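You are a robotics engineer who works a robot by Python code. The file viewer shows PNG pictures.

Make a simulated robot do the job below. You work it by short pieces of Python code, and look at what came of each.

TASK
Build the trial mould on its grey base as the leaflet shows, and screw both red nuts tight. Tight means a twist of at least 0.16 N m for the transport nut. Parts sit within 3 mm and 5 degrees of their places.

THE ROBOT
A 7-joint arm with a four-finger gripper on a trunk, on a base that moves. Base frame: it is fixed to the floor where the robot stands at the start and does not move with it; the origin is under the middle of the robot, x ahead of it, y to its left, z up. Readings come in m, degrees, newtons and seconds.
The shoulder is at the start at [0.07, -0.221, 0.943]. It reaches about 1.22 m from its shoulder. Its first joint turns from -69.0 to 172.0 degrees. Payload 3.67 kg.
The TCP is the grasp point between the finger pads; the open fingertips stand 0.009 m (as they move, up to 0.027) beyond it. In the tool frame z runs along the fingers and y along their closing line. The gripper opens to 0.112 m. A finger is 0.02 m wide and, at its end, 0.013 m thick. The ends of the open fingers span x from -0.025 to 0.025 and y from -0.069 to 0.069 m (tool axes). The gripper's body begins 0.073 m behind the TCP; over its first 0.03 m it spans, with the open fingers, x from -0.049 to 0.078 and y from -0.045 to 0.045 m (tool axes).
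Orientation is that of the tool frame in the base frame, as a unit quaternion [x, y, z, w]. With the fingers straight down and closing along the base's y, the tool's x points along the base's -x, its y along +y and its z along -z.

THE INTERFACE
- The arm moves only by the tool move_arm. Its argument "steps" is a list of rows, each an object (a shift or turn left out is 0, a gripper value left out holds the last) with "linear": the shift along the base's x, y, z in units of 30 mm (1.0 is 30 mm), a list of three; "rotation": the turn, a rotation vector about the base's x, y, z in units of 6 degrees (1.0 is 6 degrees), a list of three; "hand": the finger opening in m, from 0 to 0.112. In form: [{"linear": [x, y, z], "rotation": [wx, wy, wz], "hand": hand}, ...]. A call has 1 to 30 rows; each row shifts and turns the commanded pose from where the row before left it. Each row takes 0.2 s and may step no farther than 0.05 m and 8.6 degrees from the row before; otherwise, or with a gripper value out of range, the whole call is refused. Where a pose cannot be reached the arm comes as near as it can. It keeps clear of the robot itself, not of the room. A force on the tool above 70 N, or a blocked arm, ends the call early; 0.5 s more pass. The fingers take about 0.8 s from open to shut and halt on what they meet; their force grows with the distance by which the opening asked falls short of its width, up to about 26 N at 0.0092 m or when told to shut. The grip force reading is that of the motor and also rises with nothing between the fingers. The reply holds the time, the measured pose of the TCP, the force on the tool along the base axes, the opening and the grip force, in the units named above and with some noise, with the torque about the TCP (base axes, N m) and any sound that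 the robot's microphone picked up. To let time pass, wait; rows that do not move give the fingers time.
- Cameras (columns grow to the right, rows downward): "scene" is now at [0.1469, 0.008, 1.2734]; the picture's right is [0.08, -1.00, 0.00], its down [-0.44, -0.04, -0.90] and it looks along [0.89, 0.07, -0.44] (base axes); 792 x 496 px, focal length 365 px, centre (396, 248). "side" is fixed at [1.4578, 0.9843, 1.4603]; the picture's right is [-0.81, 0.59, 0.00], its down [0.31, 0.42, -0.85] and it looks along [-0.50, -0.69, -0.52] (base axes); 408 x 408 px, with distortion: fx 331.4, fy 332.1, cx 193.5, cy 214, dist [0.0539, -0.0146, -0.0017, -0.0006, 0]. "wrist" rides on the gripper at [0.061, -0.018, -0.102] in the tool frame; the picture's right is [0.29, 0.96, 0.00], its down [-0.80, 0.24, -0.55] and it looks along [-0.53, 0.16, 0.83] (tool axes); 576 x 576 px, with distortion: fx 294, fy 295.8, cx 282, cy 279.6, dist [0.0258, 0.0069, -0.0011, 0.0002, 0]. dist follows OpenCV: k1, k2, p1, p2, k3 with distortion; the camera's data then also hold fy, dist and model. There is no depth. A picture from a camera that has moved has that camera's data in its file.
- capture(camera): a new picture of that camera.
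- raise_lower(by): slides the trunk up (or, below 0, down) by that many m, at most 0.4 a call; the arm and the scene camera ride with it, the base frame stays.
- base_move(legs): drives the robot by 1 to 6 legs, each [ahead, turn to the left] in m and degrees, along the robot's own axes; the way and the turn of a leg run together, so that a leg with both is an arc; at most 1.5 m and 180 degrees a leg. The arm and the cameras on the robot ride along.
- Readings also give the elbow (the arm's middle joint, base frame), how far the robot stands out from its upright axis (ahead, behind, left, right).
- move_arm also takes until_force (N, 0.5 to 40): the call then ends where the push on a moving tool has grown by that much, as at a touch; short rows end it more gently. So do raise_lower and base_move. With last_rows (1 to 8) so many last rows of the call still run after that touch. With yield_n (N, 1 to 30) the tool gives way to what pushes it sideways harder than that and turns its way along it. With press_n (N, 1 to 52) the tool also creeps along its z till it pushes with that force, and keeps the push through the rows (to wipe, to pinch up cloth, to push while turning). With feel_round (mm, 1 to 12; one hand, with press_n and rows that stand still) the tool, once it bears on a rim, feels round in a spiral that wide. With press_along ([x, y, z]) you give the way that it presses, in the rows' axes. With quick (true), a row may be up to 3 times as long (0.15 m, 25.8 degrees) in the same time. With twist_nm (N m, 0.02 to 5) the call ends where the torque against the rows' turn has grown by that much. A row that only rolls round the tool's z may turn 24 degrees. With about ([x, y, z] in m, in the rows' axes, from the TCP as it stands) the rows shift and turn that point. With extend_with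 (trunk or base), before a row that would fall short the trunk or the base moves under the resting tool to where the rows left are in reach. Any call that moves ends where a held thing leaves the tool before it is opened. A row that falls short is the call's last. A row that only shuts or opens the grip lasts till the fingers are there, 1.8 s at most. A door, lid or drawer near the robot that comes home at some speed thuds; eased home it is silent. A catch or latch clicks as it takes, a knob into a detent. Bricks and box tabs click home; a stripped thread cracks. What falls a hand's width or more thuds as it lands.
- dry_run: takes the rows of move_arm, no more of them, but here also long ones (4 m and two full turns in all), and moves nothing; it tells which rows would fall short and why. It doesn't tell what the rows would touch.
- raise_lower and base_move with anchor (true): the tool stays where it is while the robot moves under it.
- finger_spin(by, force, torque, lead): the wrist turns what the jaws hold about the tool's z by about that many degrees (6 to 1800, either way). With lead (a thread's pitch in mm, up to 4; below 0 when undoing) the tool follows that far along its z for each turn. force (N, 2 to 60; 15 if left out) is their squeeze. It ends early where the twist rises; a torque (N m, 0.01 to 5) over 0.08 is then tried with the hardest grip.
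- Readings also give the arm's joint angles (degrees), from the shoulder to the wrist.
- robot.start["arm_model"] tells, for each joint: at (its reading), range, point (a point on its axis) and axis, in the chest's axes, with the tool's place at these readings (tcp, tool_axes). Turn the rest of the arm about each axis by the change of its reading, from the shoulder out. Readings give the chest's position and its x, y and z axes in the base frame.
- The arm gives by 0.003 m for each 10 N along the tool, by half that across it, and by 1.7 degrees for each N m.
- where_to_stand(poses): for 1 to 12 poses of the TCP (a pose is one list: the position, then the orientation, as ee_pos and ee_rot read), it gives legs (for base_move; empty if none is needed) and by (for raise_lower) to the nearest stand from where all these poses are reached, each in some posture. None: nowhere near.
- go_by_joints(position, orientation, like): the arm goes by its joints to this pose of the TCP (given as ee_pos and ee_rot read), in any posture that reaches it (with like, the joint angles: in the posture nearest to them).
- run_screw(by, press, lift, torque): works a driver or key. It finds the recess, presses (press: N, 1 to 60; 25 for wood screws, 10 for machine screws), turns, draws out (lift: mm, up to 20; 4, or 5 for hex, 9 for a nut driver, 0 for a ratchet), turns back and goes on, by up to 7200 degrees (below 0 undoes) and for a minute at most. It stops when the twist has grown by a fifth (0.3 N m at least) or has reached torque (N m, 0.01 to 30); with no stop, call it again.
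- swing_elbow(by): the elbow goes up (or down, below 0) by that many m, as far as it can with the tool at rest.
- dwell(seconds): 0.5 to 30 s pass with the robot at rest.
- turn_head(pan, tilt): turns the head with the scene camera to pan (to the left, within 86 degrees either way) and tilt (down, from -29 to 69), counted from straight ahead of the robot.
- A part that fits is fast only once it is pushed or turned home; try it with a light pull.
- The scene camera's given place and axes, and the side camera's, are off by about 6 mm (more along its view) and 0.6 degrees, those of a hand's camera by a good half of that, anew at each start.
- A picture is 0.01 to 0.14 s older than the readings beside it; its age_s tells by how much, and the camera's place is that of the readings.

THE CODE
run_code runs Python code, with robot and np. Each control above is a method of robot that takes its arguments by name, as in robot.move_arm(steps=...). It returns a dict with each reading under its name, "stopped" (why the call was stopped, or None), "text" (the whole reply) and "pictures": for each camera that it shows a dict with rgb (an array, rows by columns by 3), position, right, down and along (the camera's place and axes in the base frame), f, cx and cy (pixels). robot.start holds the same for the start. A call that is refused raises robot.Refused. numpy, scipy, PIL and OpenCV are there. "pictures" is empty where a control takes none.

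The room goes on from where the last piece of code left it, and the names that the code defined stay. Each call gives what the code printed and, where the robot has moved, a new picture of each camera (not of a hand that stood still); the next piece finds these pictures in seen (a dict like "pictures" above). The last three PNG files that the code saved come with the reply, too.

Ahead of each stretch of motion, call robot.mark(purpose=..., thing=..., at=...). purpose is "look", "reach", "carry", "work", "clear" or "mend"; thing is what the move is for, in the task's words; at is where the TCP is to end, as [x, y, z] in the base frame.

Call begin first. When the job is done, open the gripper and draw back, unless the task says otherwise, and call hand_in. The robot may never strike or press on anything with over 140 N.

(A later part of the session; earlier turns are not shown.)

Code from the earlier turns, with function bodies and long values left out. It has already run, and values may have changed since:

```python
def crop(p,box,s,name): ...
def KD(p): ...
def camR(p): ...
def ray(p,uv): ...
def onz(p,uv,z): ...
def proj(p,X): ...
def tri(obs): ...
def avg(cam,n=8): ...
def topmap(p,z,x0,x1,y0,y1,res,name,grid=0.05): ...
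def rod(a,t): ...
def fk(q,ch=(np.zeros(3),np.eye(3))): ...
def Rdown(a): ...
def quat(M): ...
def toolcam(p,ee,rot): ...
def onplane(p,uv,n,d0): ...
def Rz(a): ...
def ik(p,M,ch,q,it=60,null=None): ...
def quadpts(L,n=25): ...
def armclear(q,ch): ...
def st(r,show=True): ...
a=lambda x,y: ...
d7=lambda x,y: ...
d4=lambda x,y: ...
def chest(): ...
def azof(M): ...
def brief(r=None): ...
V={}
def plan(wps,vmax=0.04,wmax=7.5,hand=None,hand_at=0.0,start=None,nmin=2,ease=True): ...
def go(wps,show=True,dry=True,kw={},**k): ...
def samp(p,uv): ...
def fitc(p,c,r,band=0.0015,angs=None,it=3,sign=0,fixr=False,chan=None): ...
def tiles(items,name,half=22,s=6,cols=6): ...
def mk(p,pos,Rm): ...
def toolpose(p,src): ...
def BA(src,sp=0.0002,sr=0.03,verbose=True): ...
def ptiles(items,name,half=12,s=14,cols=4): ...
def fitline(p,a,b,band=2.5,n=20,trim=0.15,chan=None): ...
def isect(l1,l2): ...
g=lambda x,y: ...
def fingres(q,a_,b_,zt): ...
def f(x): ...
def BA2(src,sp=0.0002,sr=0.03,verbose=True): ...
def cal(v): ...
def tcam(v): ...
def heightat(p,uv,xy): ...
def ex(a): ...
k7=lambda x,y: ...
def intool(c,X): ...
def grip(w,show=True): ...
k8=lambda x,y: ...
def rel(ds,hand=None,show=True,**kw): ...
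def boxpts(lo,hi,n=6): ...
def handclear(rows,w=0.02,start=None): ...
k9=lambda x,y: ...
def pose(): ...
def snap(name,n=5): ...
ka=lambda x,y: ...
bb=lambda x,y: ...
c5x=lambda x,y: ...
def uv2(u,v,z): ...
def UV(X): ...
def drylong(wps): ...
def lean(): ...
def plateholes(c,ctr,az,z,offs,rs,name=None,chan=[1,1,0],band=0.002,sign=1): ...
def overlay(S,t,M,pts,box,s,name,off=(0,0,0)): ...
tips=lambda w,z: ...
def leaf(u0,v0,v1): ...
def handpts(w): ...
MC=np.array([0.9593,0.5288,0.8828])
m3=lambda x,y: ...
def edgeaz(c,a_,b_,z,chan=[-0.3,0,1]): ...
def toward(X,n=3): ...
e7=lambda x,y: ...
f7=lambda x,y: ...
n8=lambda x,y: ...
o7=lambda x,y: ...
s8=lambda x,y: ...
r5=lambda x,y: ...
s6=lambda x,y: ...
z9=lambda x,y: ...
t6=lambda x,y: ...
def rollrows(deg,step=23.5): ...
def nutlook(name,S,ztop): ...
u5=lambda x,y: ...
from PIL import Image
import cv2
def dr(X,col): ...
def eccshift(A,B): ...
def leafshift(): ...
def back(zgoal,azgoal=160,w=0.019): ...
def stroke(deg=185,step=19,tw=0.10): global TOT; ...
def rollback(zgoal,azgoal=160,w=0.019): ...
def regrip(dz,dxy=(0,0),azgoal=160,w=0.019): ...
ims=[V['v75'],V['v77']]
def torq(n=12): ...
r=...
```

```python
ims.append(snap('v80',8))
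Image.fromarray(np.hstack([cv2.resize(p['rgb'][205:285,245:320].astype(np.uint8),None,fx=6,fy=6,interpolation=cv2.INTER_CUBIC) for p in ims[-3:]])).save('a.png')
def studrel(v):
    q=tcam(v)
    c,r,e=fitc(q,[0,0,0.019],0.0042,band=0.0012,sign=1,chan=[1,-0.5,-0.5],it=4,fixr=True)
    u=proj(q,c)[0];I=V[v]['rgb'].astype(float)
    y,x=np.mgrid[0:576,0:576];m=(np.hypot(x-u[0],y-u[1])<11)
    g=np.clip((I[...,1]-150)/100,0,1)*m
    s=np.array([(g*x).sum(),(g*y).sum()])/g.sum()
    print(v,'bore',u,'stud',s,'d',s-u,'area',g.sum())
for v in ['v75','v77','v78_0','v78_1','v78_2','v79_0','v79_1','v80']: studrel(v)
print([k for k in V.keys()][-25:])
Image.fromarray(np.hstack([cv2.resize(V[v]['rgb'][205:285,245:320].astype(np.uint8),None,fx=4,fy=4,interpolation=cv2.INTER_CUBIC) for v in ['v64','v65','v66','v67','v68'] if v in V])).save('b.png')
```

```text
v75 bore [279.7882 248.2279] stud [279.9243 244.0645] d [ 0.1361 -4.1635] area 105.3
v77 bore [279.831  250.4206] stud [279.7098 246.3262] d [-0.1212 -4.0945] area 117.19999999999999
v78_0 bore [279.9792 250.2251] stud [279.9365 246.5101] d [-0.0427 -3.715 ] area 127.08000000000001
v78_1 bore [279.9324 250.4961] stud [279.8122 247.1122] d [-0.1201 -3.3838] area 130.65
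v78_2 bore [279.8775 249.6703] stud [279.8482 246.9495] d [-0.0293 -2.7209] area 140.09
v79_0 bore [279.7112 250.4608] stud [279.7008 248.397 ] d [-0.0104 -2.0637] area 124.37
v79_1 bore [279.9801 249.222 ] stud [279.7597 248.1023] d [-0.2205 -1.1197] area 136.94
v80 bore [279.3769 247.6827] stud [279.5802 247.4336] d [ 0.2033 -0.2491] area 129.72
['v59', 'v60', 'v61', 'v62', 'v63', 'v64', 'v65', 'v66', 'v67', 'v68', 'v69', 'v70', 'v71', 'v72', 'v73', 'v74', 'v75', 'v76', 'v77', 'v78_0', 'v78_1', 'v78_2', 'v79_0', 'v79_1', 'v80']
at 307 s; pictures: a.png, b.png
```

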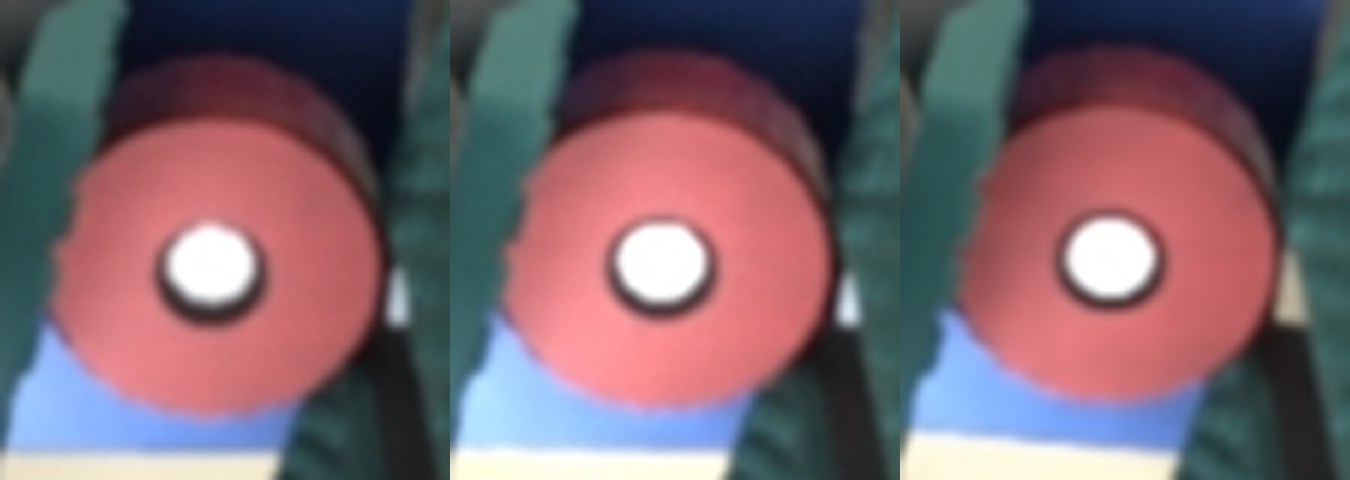

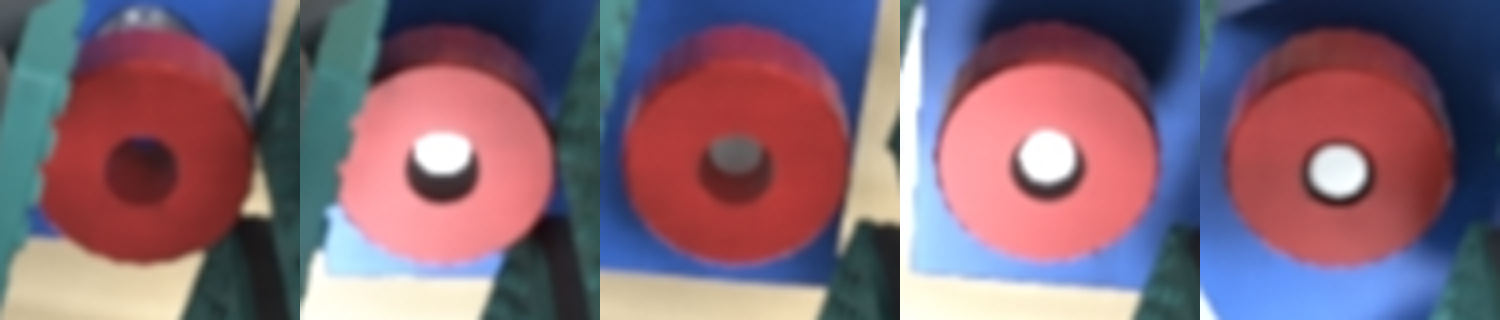

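```python
studrel('v68')
r=regrip(0.0,azgoal=125,w=0.0175)
if not r['stopped']:
    r=stroke(deg=135,step=4.51,tw=0.13);print(r['text'])
p=snap('v81',4);studrel('v81');crop(p,(180,130,400,330),5,'a.png')
```

```text
v68 bore [278.7856 247.4293] stud [279.2249 247.4162] d [ 0.4392 -0.0132] area 103.44
t 310.5 p [0.9492 0.4678 0.9681] az 125.26 z [ 0.0001  0.0047 -1.    ] F [-1.2, 1.0, -0.8] T [0.04, 0.01, 0.0] open 0.0239 gf 15.5 
   q [109.5, 17.4, 49.3, 130.0, 82.4, 51.6, -17.4] clr 0.101 chestz 1.344 stopped: None {"joints allow a turn about the tool's z of": [190.0, -150.0]}
t 315.6 p [0.9495 0.4673 0.9678] az 29.02 z [ 0.0003  0.0004 -1.    ] F [2.5, -0.1, 2.0] T [-0.01, -0.07, -0.11] open 0.0239 gf 15.0 
   q [104.4, 21.0, 54.3, 129.9, 80.6, 58.3, 77.8] clr 0.099 chestz 1.3447 stopped: stopped in row 22: the torque grew by the amount asked; the commanded pose is now the measured one {"joints allow a turn about the tool's z of": [100.0, -250.0], 'stopped in row 22': 'the torque grew by the amount asked; the commanded pose is now the measured one'}
   total 1572.7849375497165
time_s: 315.6
ee_pos: [0.9488, 0.4684, 0.9675]
ee_rot: [0.968, 0.251, 0.0, -0.001]
ft_force: [2.5, -0.1, 2.0]
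wrist_torque: [-0.01, -0.07, -0.11]
opening: 0.0239
gripper_force: 15.0
joint angles: [104.4, 21.0, 54.3, 129.9, 80.6, 58.3, 77.8]
elbow: [1.0306, 0.0705, 1.4476]
joints allow a turn about the tool's z of: [100.0, -250.0]
trunk travel left (down, up): [-0.792, 0.048]
robot x, y, heading: [0.4811, 0.4575, -0.5]
stands out: [0.628, 0.28, 0.3, 0.47]
chest position: [0.4795, 0.4545, 1.3447]
chest axes: [[1.0, -0.0098, -0.0003], [0.0098, 1.0, 0.0003], [0.0003, -0.0003, 1.0]]
head pan, tilt: [-12.1, 51.9]
stopped in row 22: the torque grew by the amount asked; the commanded pose is now the measured one
code107:10: RuntimeWarning: invalid value encountered in divide
  s=np.array([(g*x).sum(),(g*y).sum()])/g.sum()
v81 bore [280.6213 249.1975] stud [nan nan] d [nan nan] area 0.0
at 316 s; pictures: scene, wrist, side, a.png
```

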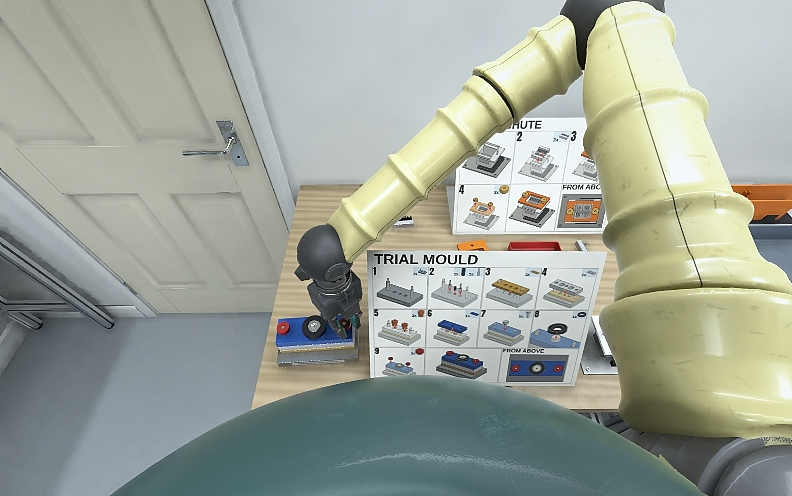

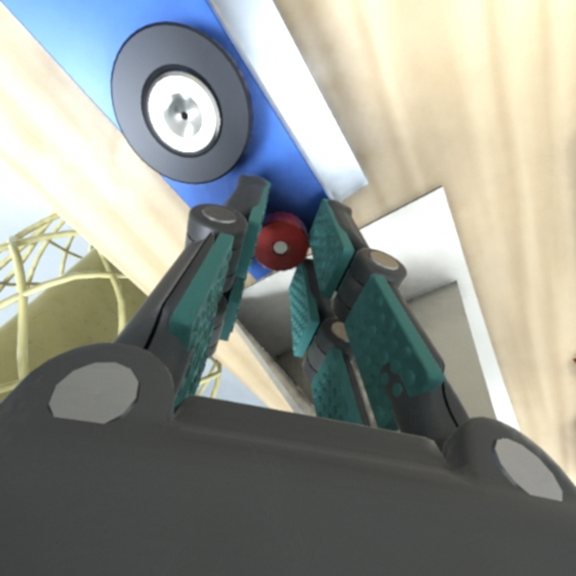

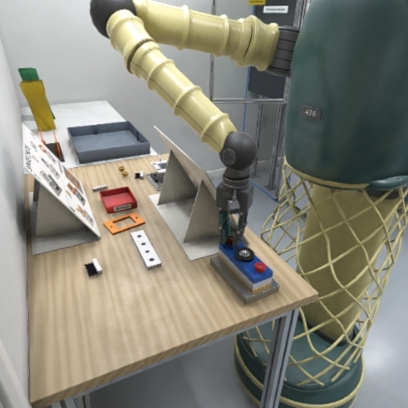

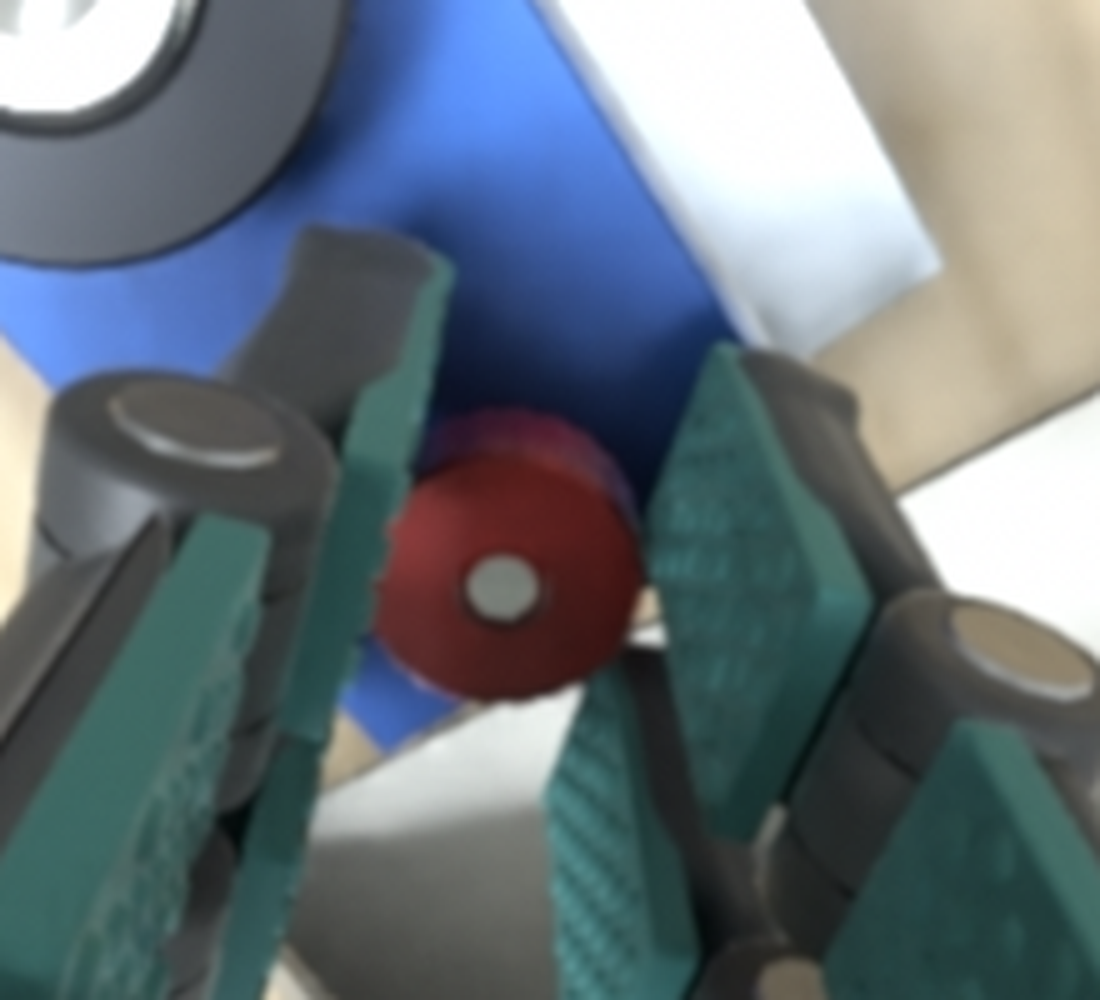

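```python
r=grip(0.0)
log=[]
d=2.0
for i in range(14):
    r=st(robot.move_arm(steps=[{'rotation':[0,0,-d/2/6]}]*2),False)
    tz=r['wrist_torque'][2];log.append((azof(pose()[1]),tz));print('%.1f'%log[-1][0],r['wrist_torque'],r['ft_force'],r['opening'],r['stopped'],[ (k,v) for k,v in r.items() if 'sound' in k or 'heard' in k])
    if tz>=0.22 or r['stopped']: break
    d=3.0 if tz<0.15 and i>1 else 2.0
```

```text
t 316.6 p [0.9493 0.4676 0.9678] az 29.12 z [ 0.0004  0.0002 -1.    ] F [-0.7, 0.3, 1.0] T [-0.03, 0.01, 0.08] open 0.0239 gf 25.3 
   q [104.4, 21.0, 54.3, 129.9, 80.6, 58.2, 77.7] clr 0.099 chestz 1.3446 stopped: None {'mean force': [0.28, 0.43, 0.52], "joints allow a turn about the tool's z of": [100.0, -250.0]}
27.5 [-0.1, -0.04, 0.15] [0.1, 1.2, 3.1] 0.0239 None []
25.9 [0.1, 0.02, 0.2] [-1.2, 2.1, 3.5] 0.0239 None []
24.0 [-0.01, 0.0, 0.26] [-0.6, 0.2, 3.4] 0.0239 None []
at 319 s; pictures: scene, wrist, side
```

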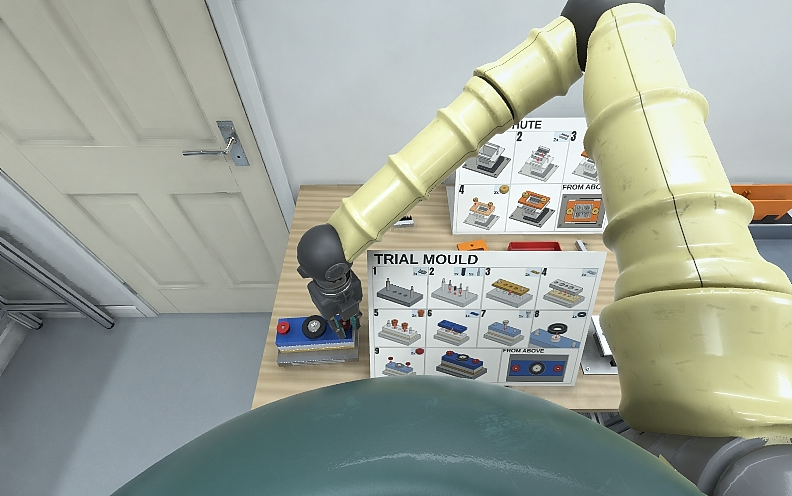

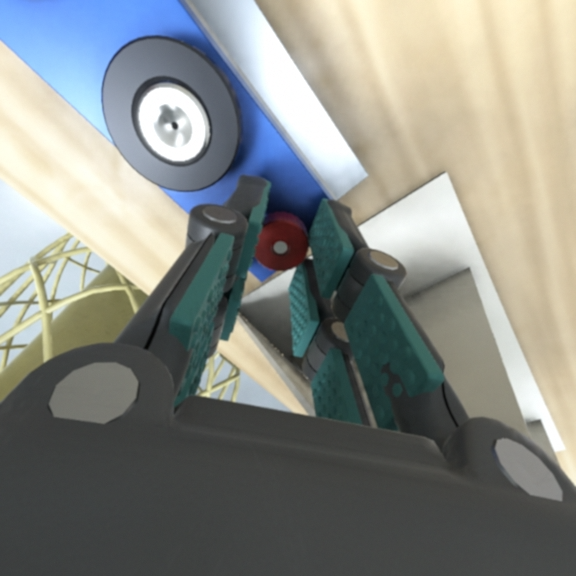

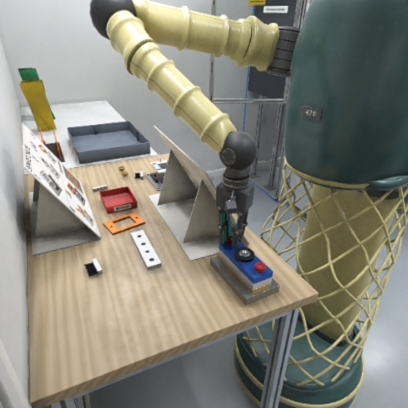

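```python
T=[]
for i in range(4):
    r=st(robot.dwell(seconds=0.5),False);T.append(r['wrist_torque'])
print(np.array(T),np.mean(T,0));print(r['text'])
```

```text
[[-0.06 -0.01  0.18]
 [ 0.04 -0.01  0.18]
 [-0.04  0.03  0.09]
 [ 0.07  0.02  0.11]] [0.0025 0.0075 0.14  ]
time_s: 320.6
ee_pos: [0.9488, 0.4684, 0.9674]
ee_rot: [0.979, 0.203, 0.001, 0.0]
ft_force: [-0.5, -1.2, 3.3]
mean force: [-0.33, 0.91, 3.35]
wrist_torque: [0.07, 0.02, 0.11]
opening: 0.0239
gripper_force: 25.8
joint angles: [104.1, 21.2, 54.6, 129.9, 80.5, 58.5, 83.3]
elbow: [1.0294, 0.068, 1.4442]
trunk travel left (down, up): [-0.792, 0.048]
robot x, y, heading: [0.4811, 0.4575, -0.5]
stands out: [0.627, 0.28, 0.3, 0.472]
chest position: [0.4792, 0.4546, 1.3446]
chest axes: [[1.0, -0.0097, 0.0], [0.0097, 1.0, 0.0002], [0.0, -0.0002, 1.0]]
head pan, tilt: [-12.1, 51.9]
at 321 s; pictures: scene, wrist, side
```

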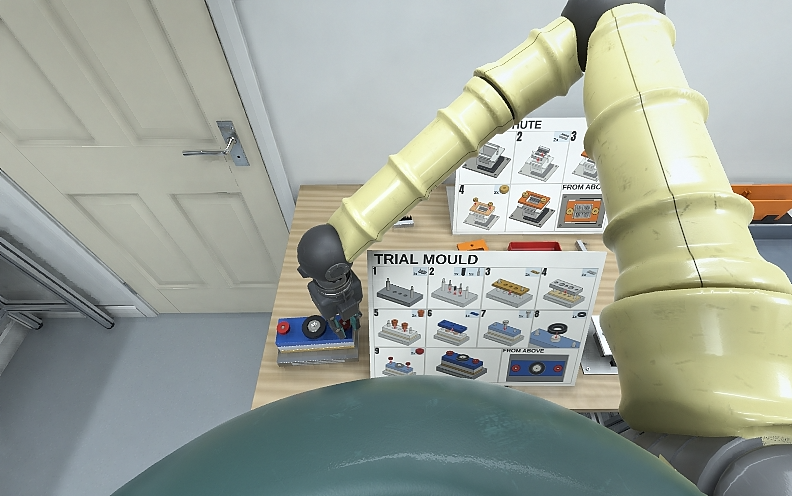

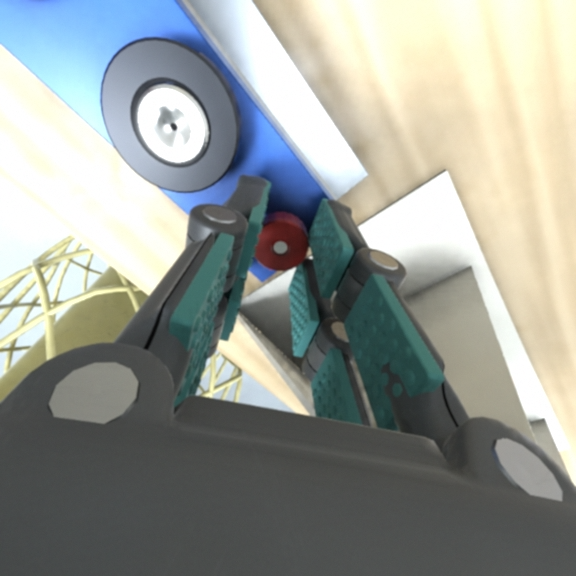

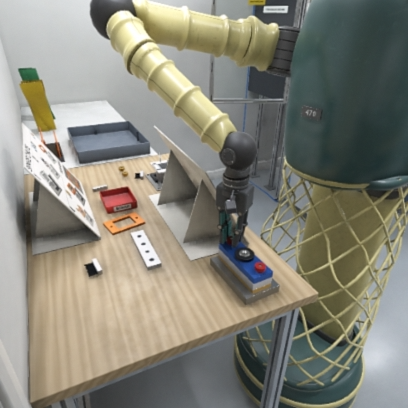

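```python
snap('v82',8)
def unwrap(v):
    q=tcam(v);c,r,e=fitc(q,[0,0,0.0205],0.0127,band=0.0012,sign=1,it=4,angs=np.arange(130,240,3),fixr=True)
    th=np.radians(np.arange(-90,270,0.25));rs=np.linspace(0.0105,0.0145,80)
    X=c+np.stack([np.cos(th)[None]*rs[:,None],np.sin(th)[None]*rs[:,None],0*th[None]*rs[:,None]],-1)
    I=samp(q,proj(q,X.reshape(-1,3))).reshape(80,len(th),3);print(c,e);return I
U=np.vstack([unwrap('v81'),unwrap('v82')]);Image.fromarray(np.clip(U,0,255).astype(np.uint8)).resize((1440,480)).save('a.png')
Image.fromarray(np.hstack([cv2.resize(np.clip(V[v]['rgb'][205:280,245:320]*1.3,0,255).astype(np.uint8),None,fx=9,fy=9,interpolation=cv2.INTER_CUBIC) for v in ['v81','v82']])).save('b.png')
```

```text
[0.001  0.0001 0.0205] 0.06496767461311274
[0.0009 0.0002 0.0205] 0.06303450016147509
at 321 s; pictures: a.png, b.png
```

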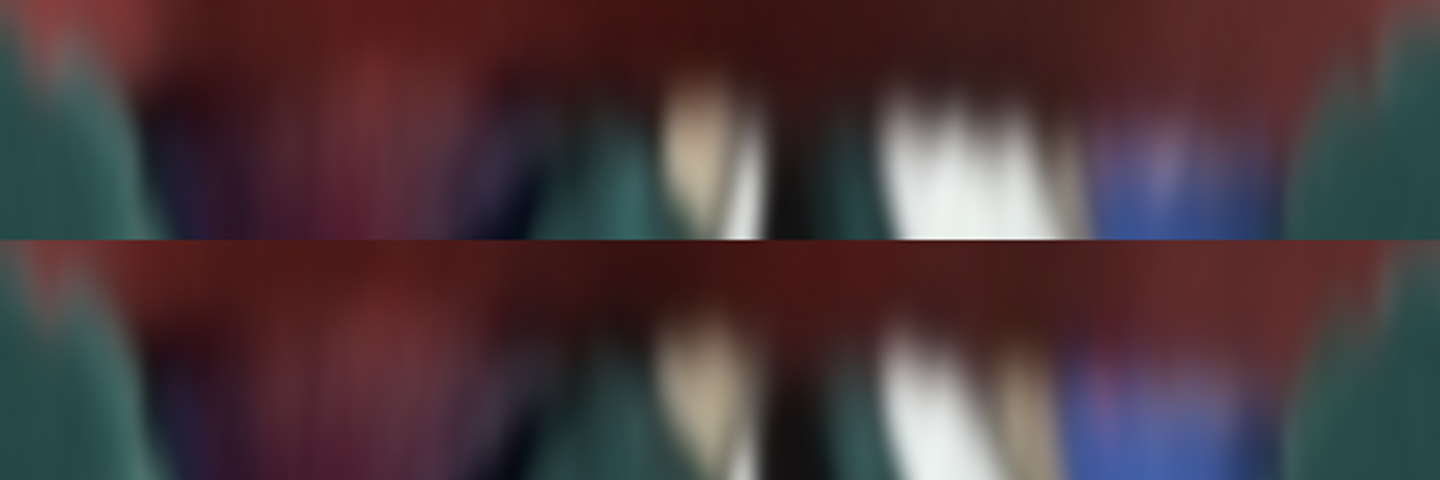

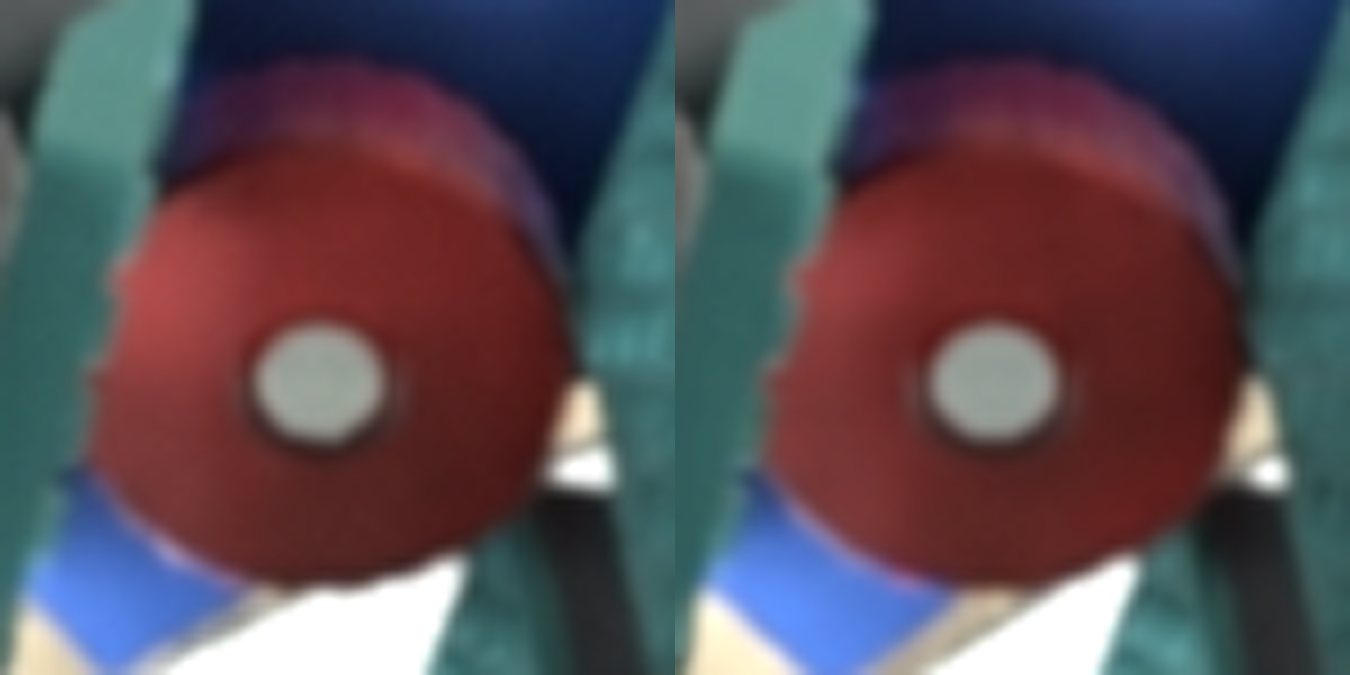

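```python
log=[]
for i in range(10):
    r=st(robot.move_arm(steps=[{'rotation':[0,0,-1.5/6]}]*2),False)
    tz=r['wrist_torque'][2];log.append(tz);print('%.1f'%azof(pose()[1]),r['wrist_torque'],r['ft_force'],r['opening'],r['stopped'],[ (k,v) for k,v in r.items() if 'sound' in k or 'heard' in k])
    if r['stopped'] or tz>0.32 or (len(log)>=2 and np.mean(log[-2:])>=0.25): break
print(r['text'])
snap('v83',6)
U=np.vstack([unwrap('v81'),unwrap('v82'),unwrap('v83')]);Image.fromarray(np.clip(U,0,255).astype(np.uint8)).resize((1440,720)).save('a.png')
```

```text
21.1 [0.02, -0.04, 0.32] [-0.2, 1.8, 3.1] 0.0239 None []
17.9 [0.11, -0.02, 0.32] [-1.1, 0.8, 3.8] 0.0239 None []
time_s: 322.0
ee_pos: [0.9493, 0.4673, 0.9671]
ee_rot: [0.988, 0.155, 0.002, 0.0]
ft_force: [-1.1, 0.8, 3.8]
wrist_torque: [0.11, -0.02, 0.32]
opening: 0.0239
gripper_force: 25.5
joint angles: [103.9, 21.3, 54.8, 129.9, 80.3, 58.9, 88.8]
elbow: [1.0323, 0.0658, 1.444]
joints allow a turn about the tool's z of: [90.0, -260.0]
trunk travel left (down, up): [-0.792, 0.048]
robot x, y, heading: [0.4811, 0.4575, -0.5]
stands out: [0.628, 0.28, 0.3, 0.473]
chest position: [0.4793, 0.4545, 1.3446]
chest axes: [[1.0, -0.0097, -0.0001], [0.0097, 1.0, 0.0003], [0.0001, -0.0003, 1.0]]
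head pan, tilt: [-12.1, 51.9]
[0.001  0.0001 0.0205] 0.06496767461311274
[0.0009 0.0002 0.0205] 0.06303450016147509
[0.0009 0.0002 0.0205] 0.037281026514688134
at 322 s; pictures: scene, wrist, side, a.png
```

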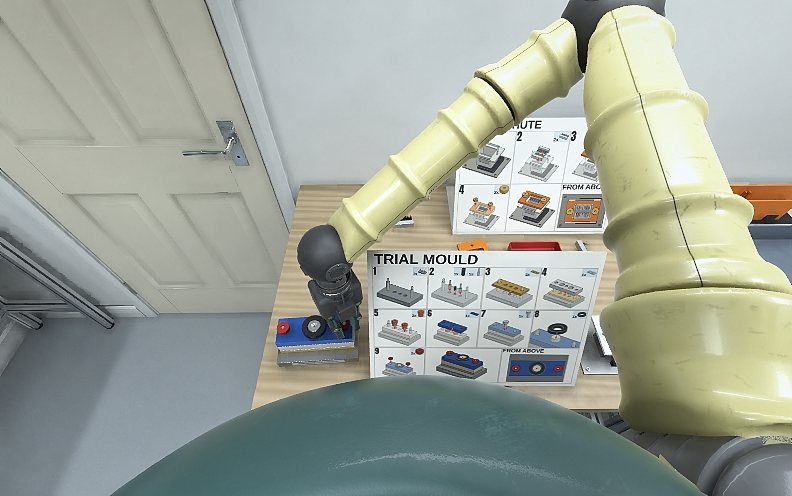

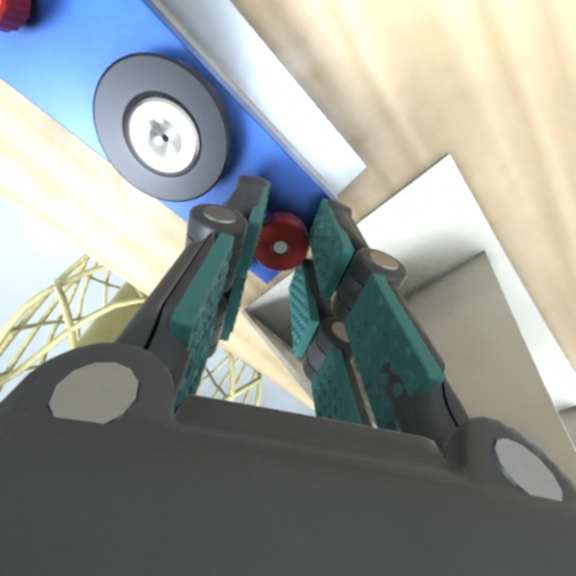

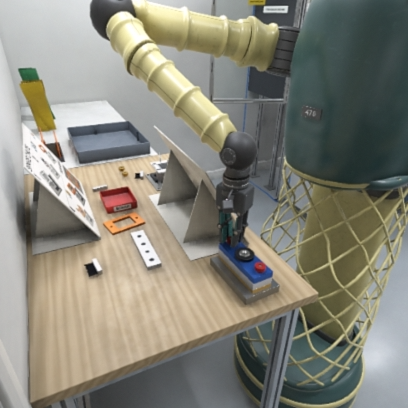

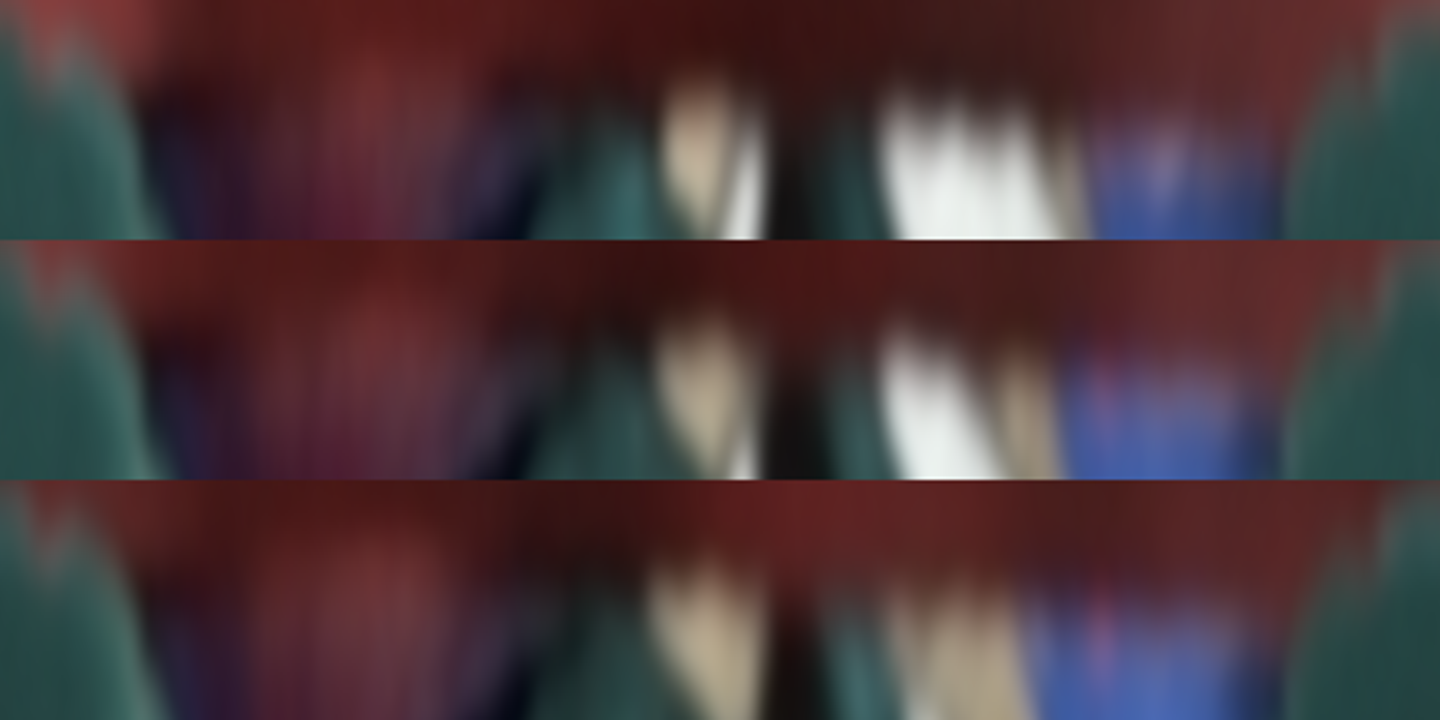

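```python
robot.mark(purpose="clear",thing="second red nut",at=[0.99,0.53,1.09])
grip(0.032)
snap('v84',10)
def studrel2(v):
    q=tcam(v)
    s,rs,es=fitc(q,[0,0,0.020],0.0032,band=0.0011,sign=-1,chan=[0,1,1],it=5)
    b,rb,eb=fitc(q,s,0.0043,band=0.0008,sign=1,chan=[1,-0.5,-0.5],it=5)
    b2,rb2,eb2=fitc(q,s,0.0044,band=0.0008,sign=1,chan=[0.3,0.59,0.11],it=5)
    print(v,'az %.0f'%azof(cal(v)['M']),'stud',s[:2]*1000,'r %.2f'%(rs*1000),'| bore-stud',(b-s)[:2]*1000,'r %.2f e %.2f'%(rb*1000,eb),'|',(b2-s)[:2]*1000,'r %.2f e %.2f'%(rb2*1000,eb2))
for v in ['v78_2','v79_0','v79_1','v80','v81','v82','v83','v84','v67','v68']: studrel2(v)
Image.fromarray(np.hstack([cv2.resize(np.clip(V[v]['rgb'][205:280,245:320],0,255).astype(np.uint8),None,fx=7,fy=7,interpolation=cv2.INTER_CUBIC) for v in ['v80','v84','v68']])).save('a.png')
Image.fromarray(V['v68']['rgb'].astype(np.uint8)).save('b.png')
```

```text
t 322.8 p [0.9488 0.4673 0.9674] az 17.25 z [ 0.0028 -0.     -1.    ] F [-0.1, -0.5, -0.2] T [0.03, 0.04, -0.01] open 0.0317 gf 0.0 
   q [103.8, 21.3, 54.9, 130.0, 80.3, 59.0, 89.6] clr 0.099 chestz 1.3445 stopped: None {'mean force': [0.07, 0.18, 1.06], "joints allow a turn about the tool's z of": [90.0, -260.0]}
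v78_2 az -25 stud [ 0.466  -0.1258] r 3.23 | bore-stud [-1.2225  0.3721] r 4.15 e 0.05 | [-1.1036  0.3266] r 4.35 e 0.04
v79_0 az -25 stud [-0.2678  0.0414] r 3.21 | bore-stud [-0.843   0.2397] r 4.15 e 0.06 | [-0.6633  0.1804] r 4.42 e 0.11
v79_1 az -25 stud [-0.0507 -0.0245] r 3.26 | bore-stud [-0.6869  0.2371] r 3.99 e 0.08 | [-0.3189  0.1293] r 4.37 e 0.06
v80 az -20 stud [ 0.2767 -0.188 ] r 3.24 | bore-stud [-0.4529  0.082 ] r 3.87 e 0.10 | [-0.1183  0.0342] r 4.31 e 0.03
v81 az 29 stud [ 0.6058 -0.092 ] r 3.14 | bore-stud [-0.3802  0.1494] r 3.49 e 0.18 | [-0.0099  0.0343] r 4.31 e 0.06
v82 az 23 stud [ 0.6308 -0.0993] r 3.15 | bore-stud [-0.166   0.0688] r 3.24 e 0.17 | [-0.0599  0.0371] r 4.37 e 0.07
v83 az 18 stud [ 0.6755 -0.0805] r 3.15 | bore-stud [-0.4654  0.2439] r 3.53 e 0.23 | [-0.0343  0.0361] r 4.34 e 0.08
v84 az 17 stud [1.3788 0.268 ] r 3.15 | bore-stud [-0.545   0.3638] r 3.84 e 0.19 | [-0.1171  0.0799] r 4.35 e 0.08
v67 az -20 stud [2.2878 0.0883] r 3.13 | bore-stud [-1.1343  0.3576] r 4.04 e 0.06 | [-1.0643  0.2949] r 4.27 e 0.06
v68 az 43 stud [ 0.309  -0.4291] r 3.22 | bore-stud [-0.4071  0.0801] r 3.85 e 0.06 | [-0.1295  0.0396] r 4.30 e 0.03
at 323 s; pictures: scene, wrist, side, a.png, b.png
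```

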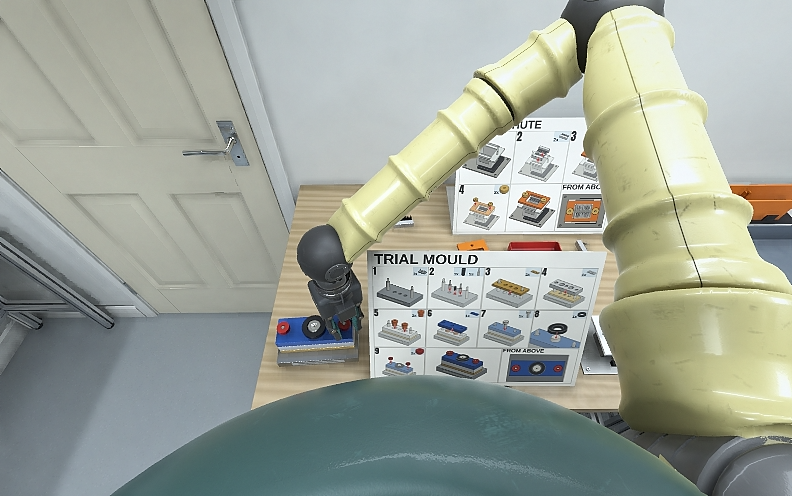

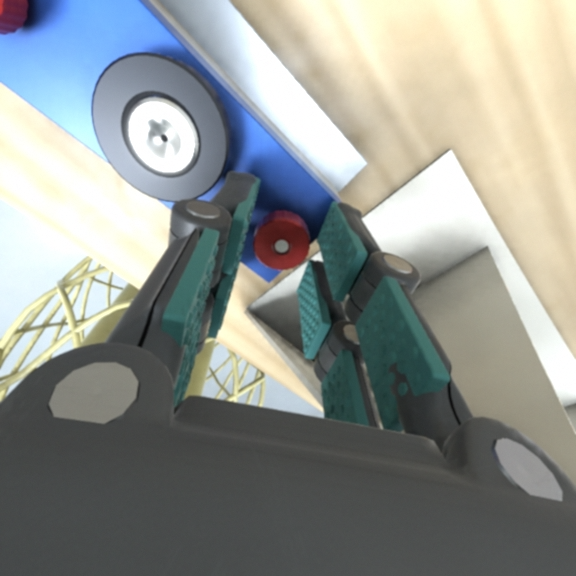

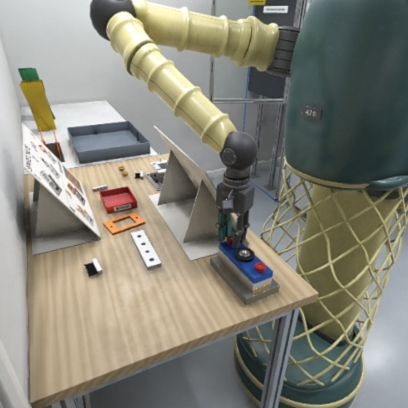

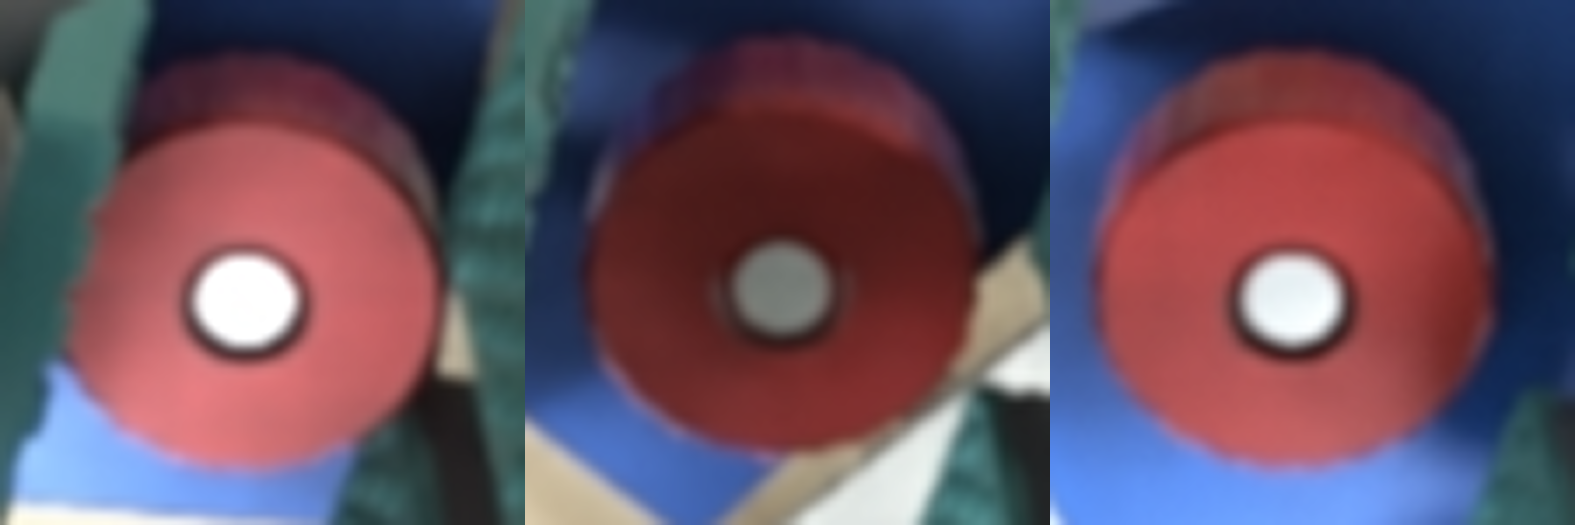

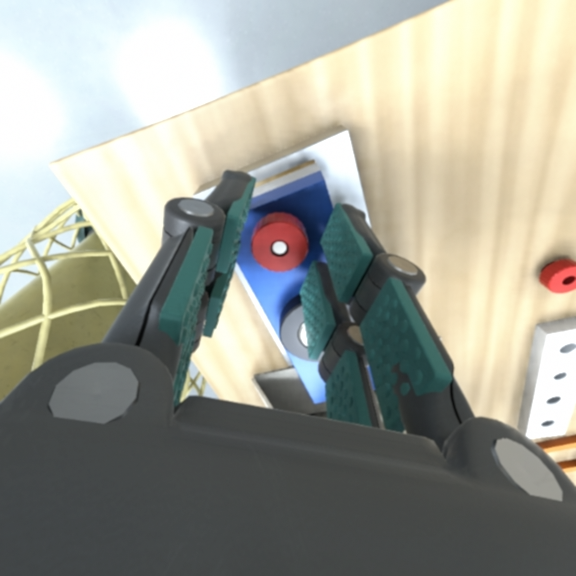

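```python
for v in ['v66','v67','v68','v78_2','v79_0','v79_1','v80','v83','v84']:
    cc=cal(v);print(v,cc['t'],'az %.1f'%azof(cc['M']))
# ring and bush centres, now and before
for v in ['v73','v76','v78_2','v79_0','v79_1','v84']:
    cc=cal(v)
    b,rb,eb=fitc(cc,np.r_[MC[:2],0.9415],0.013,band=0.002,sign=-1,it=4)
    g,rg,eg=fitc(cc,np.r_[MC[:2],0.941],0.025,band=0.002,sign=1,chan=[-1,0,1],it=4)
    print(v,'bush',b[:2],rb,'ring',g[:2],rg,eg,'d',(g-b)[:2]*1000)
crop(V['v68'],(230,190,380,380),6,'a.png')
crop(V['v84'],(70,30,330,290),4,'b.png')
```

```text
v66 [0.9691 0.59   0.9715] az 160.3
v67 [0.968  0.5903 0.9694] az -19.8
v68 [0.9684 0.5898 0.9664] az 43.1
v78_2 [0.9502 0.4674 0.9674] az -25.4
v79_0 [0.9492 0.4681 0.9672] az -25.0
v79_1 [0.9506 0.4666 0.9675] az -25.0
v80 [0.9501 0.4675 0.9684] az -19.8
v83 [0.9498 0.4672 0.9676] az 17.9
v84 [0.9488 0.4673 0.9674] az 17.2
v73 bush [0.9597 0.5291] 0.013087221536258827 ring [0.9599 0.5287] 0.02460490265666639 0.12953296860922053 d [ 0.2221 -0.3624]
v76 bush [0.9607 0.529 ] 0.013130791251414371 ring [0.9614 0.5281] 0.025079653764531896 0.06601032306399365 d [ 0.6948 -0.9513]
v78_2 bush [0.9606 0.5288] 0.013159514698747684 ring [0.9606 0.5272] 0.025904649710855154 0.10004528082795039 d [ 0.0275 -1.5661]
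v79_0 bush [0.959  0.5301] 0.013285644377248131 ring [0.9592 0.5297] 0.02556037141950858 0.027670677909182387 d [ 0.2049 -0.4679]
v79_1 bush [0.9601 0.5292] 0.012415593197184117 ring [0.9603 0.5275] 0.026329908453324932 0.05117591276998261 d [ 0.2585 -1.7476]
v84 bush [0.9596 0.529 ] 0.012245984999083123 ring [0.9605 0.529 ] 0.024923629012268925 0.02462717527848199 d [0.8772 0.035 ]
at 323 s; pictures: a.png, b.png
```

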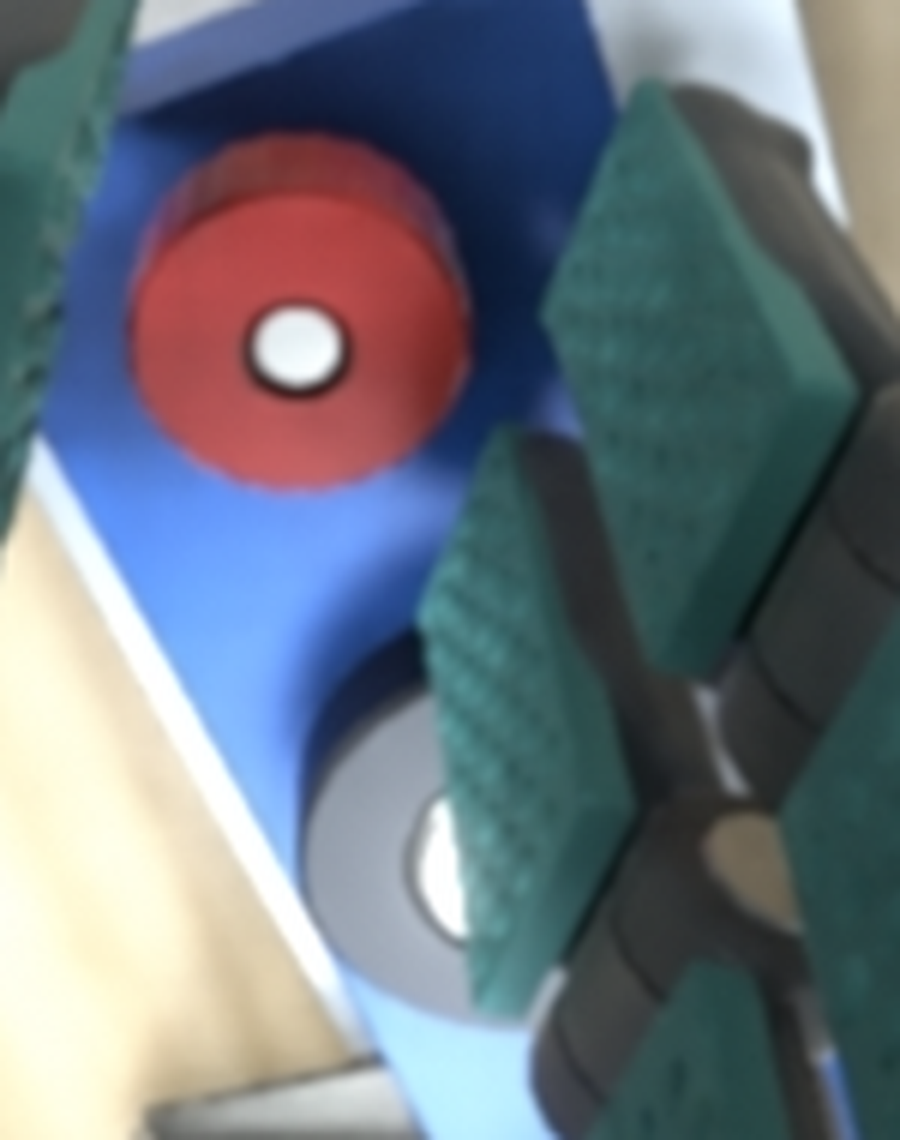

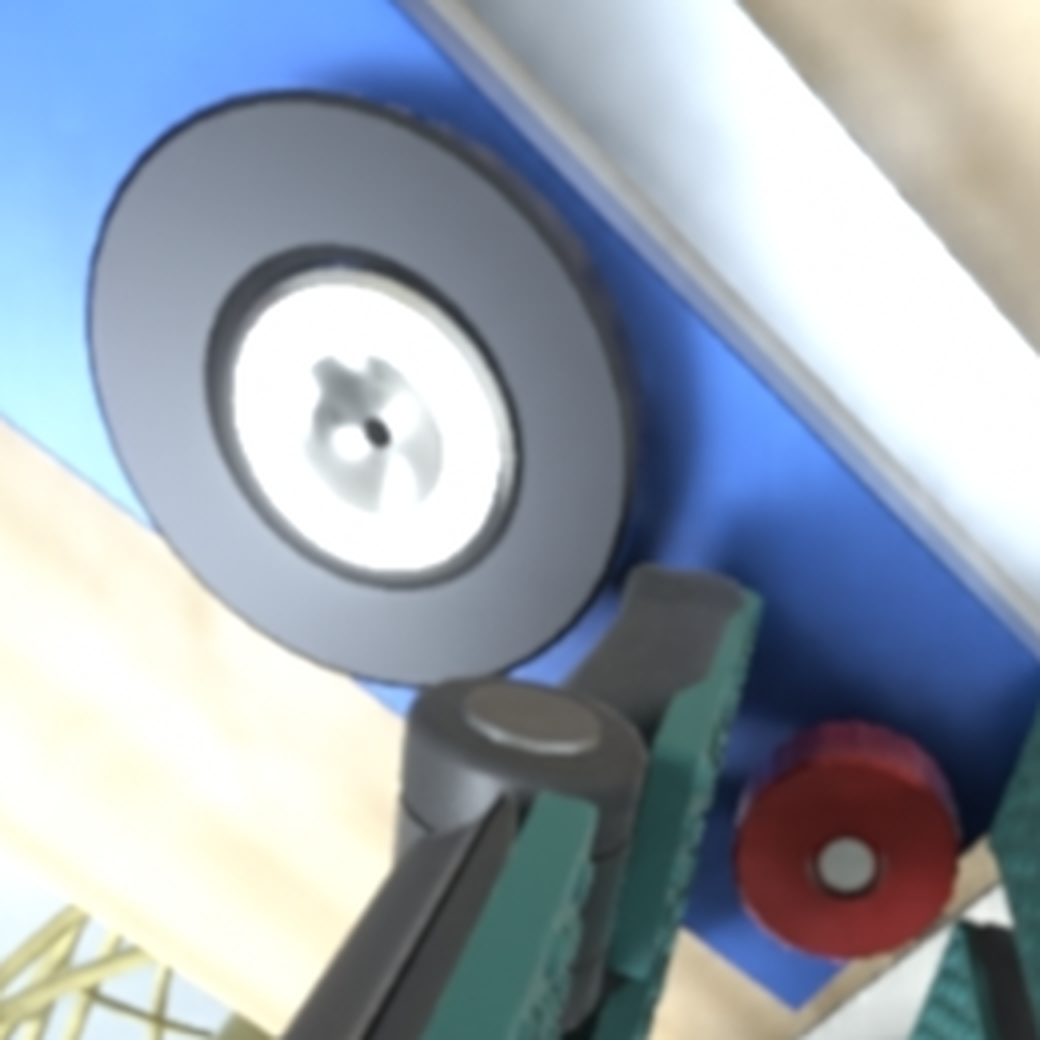

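```python
S1=np.array([0.9684,0.5900])
robot.mark(purpose="reach",thing="first red nut",at=[0.9684,0.59,0.9688])
p0=pose()[0]
wps=[(p0+[0,0,0.014],17.3),(np.r_[p0[:2]+(S1-p0[:2])*0.2,0.993],27),(np.r_[p0[:2]+(S1-p0[:2])*0.85,0.993],98),(np.r_[S1,0.985],105),(np.r_[S1,0.979],105)]
rows=plan(wps,vmax=0.02);print(handclear(rows,0.036))
go(wps,vmax=0.02,hand=0.036,hand_at=0.4)
snap('v85',8);studrel2('v85');cc=cal('v85')
s,rs,es=fitc(cc,np.r_[S1,0.9472],0.0032,band=0.002,sign=-1,chan=[0,1,1],it=5);print(s,rs,es,intool(cc,s))
crop(V['v85'],(180,130,400,330),5,'a.png')
```

```text
[0.0068 0.0092 0.0299 0.0387 0.0485 0.0571 0.0618 0.0681 0.0764 0.0867 0.0975 0.1067 0.117  0.1264 0.1257]
t 326.4 p [0.9687 0.5917 0.9783] az 104.84 z [-0.0003  0.0006 -1.    ] F [-0.2, 0.2, -0.6] T [0.0, 0.01, 0.02] open 0.0356 gf 0.1 
   q [103.7, 7.8, 59.7, 118.9, 88.8, 58.7, 2.4] clr 0.165 chestz 1.3443 stopped: None {"joints allow a turn about the tool's z of": [170.0, -170.0]}
   err [ 0.8  1.8 -1.2]
v85 az 105 stud [ 0.2512 -0.4795] r 2.68 | bore-stud [0.2933 0.0008] r 4.42 e 0.18 | [-0.956  -0.1456] r 3.92 e 0.06
[0.9681 0.5908 0.9472] 0.0032042333550592692 0.025939122695512865 [-0.0008 -0.0008  0.0311]
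at 326 s; pictures: scene, wrist, side, a.png
```

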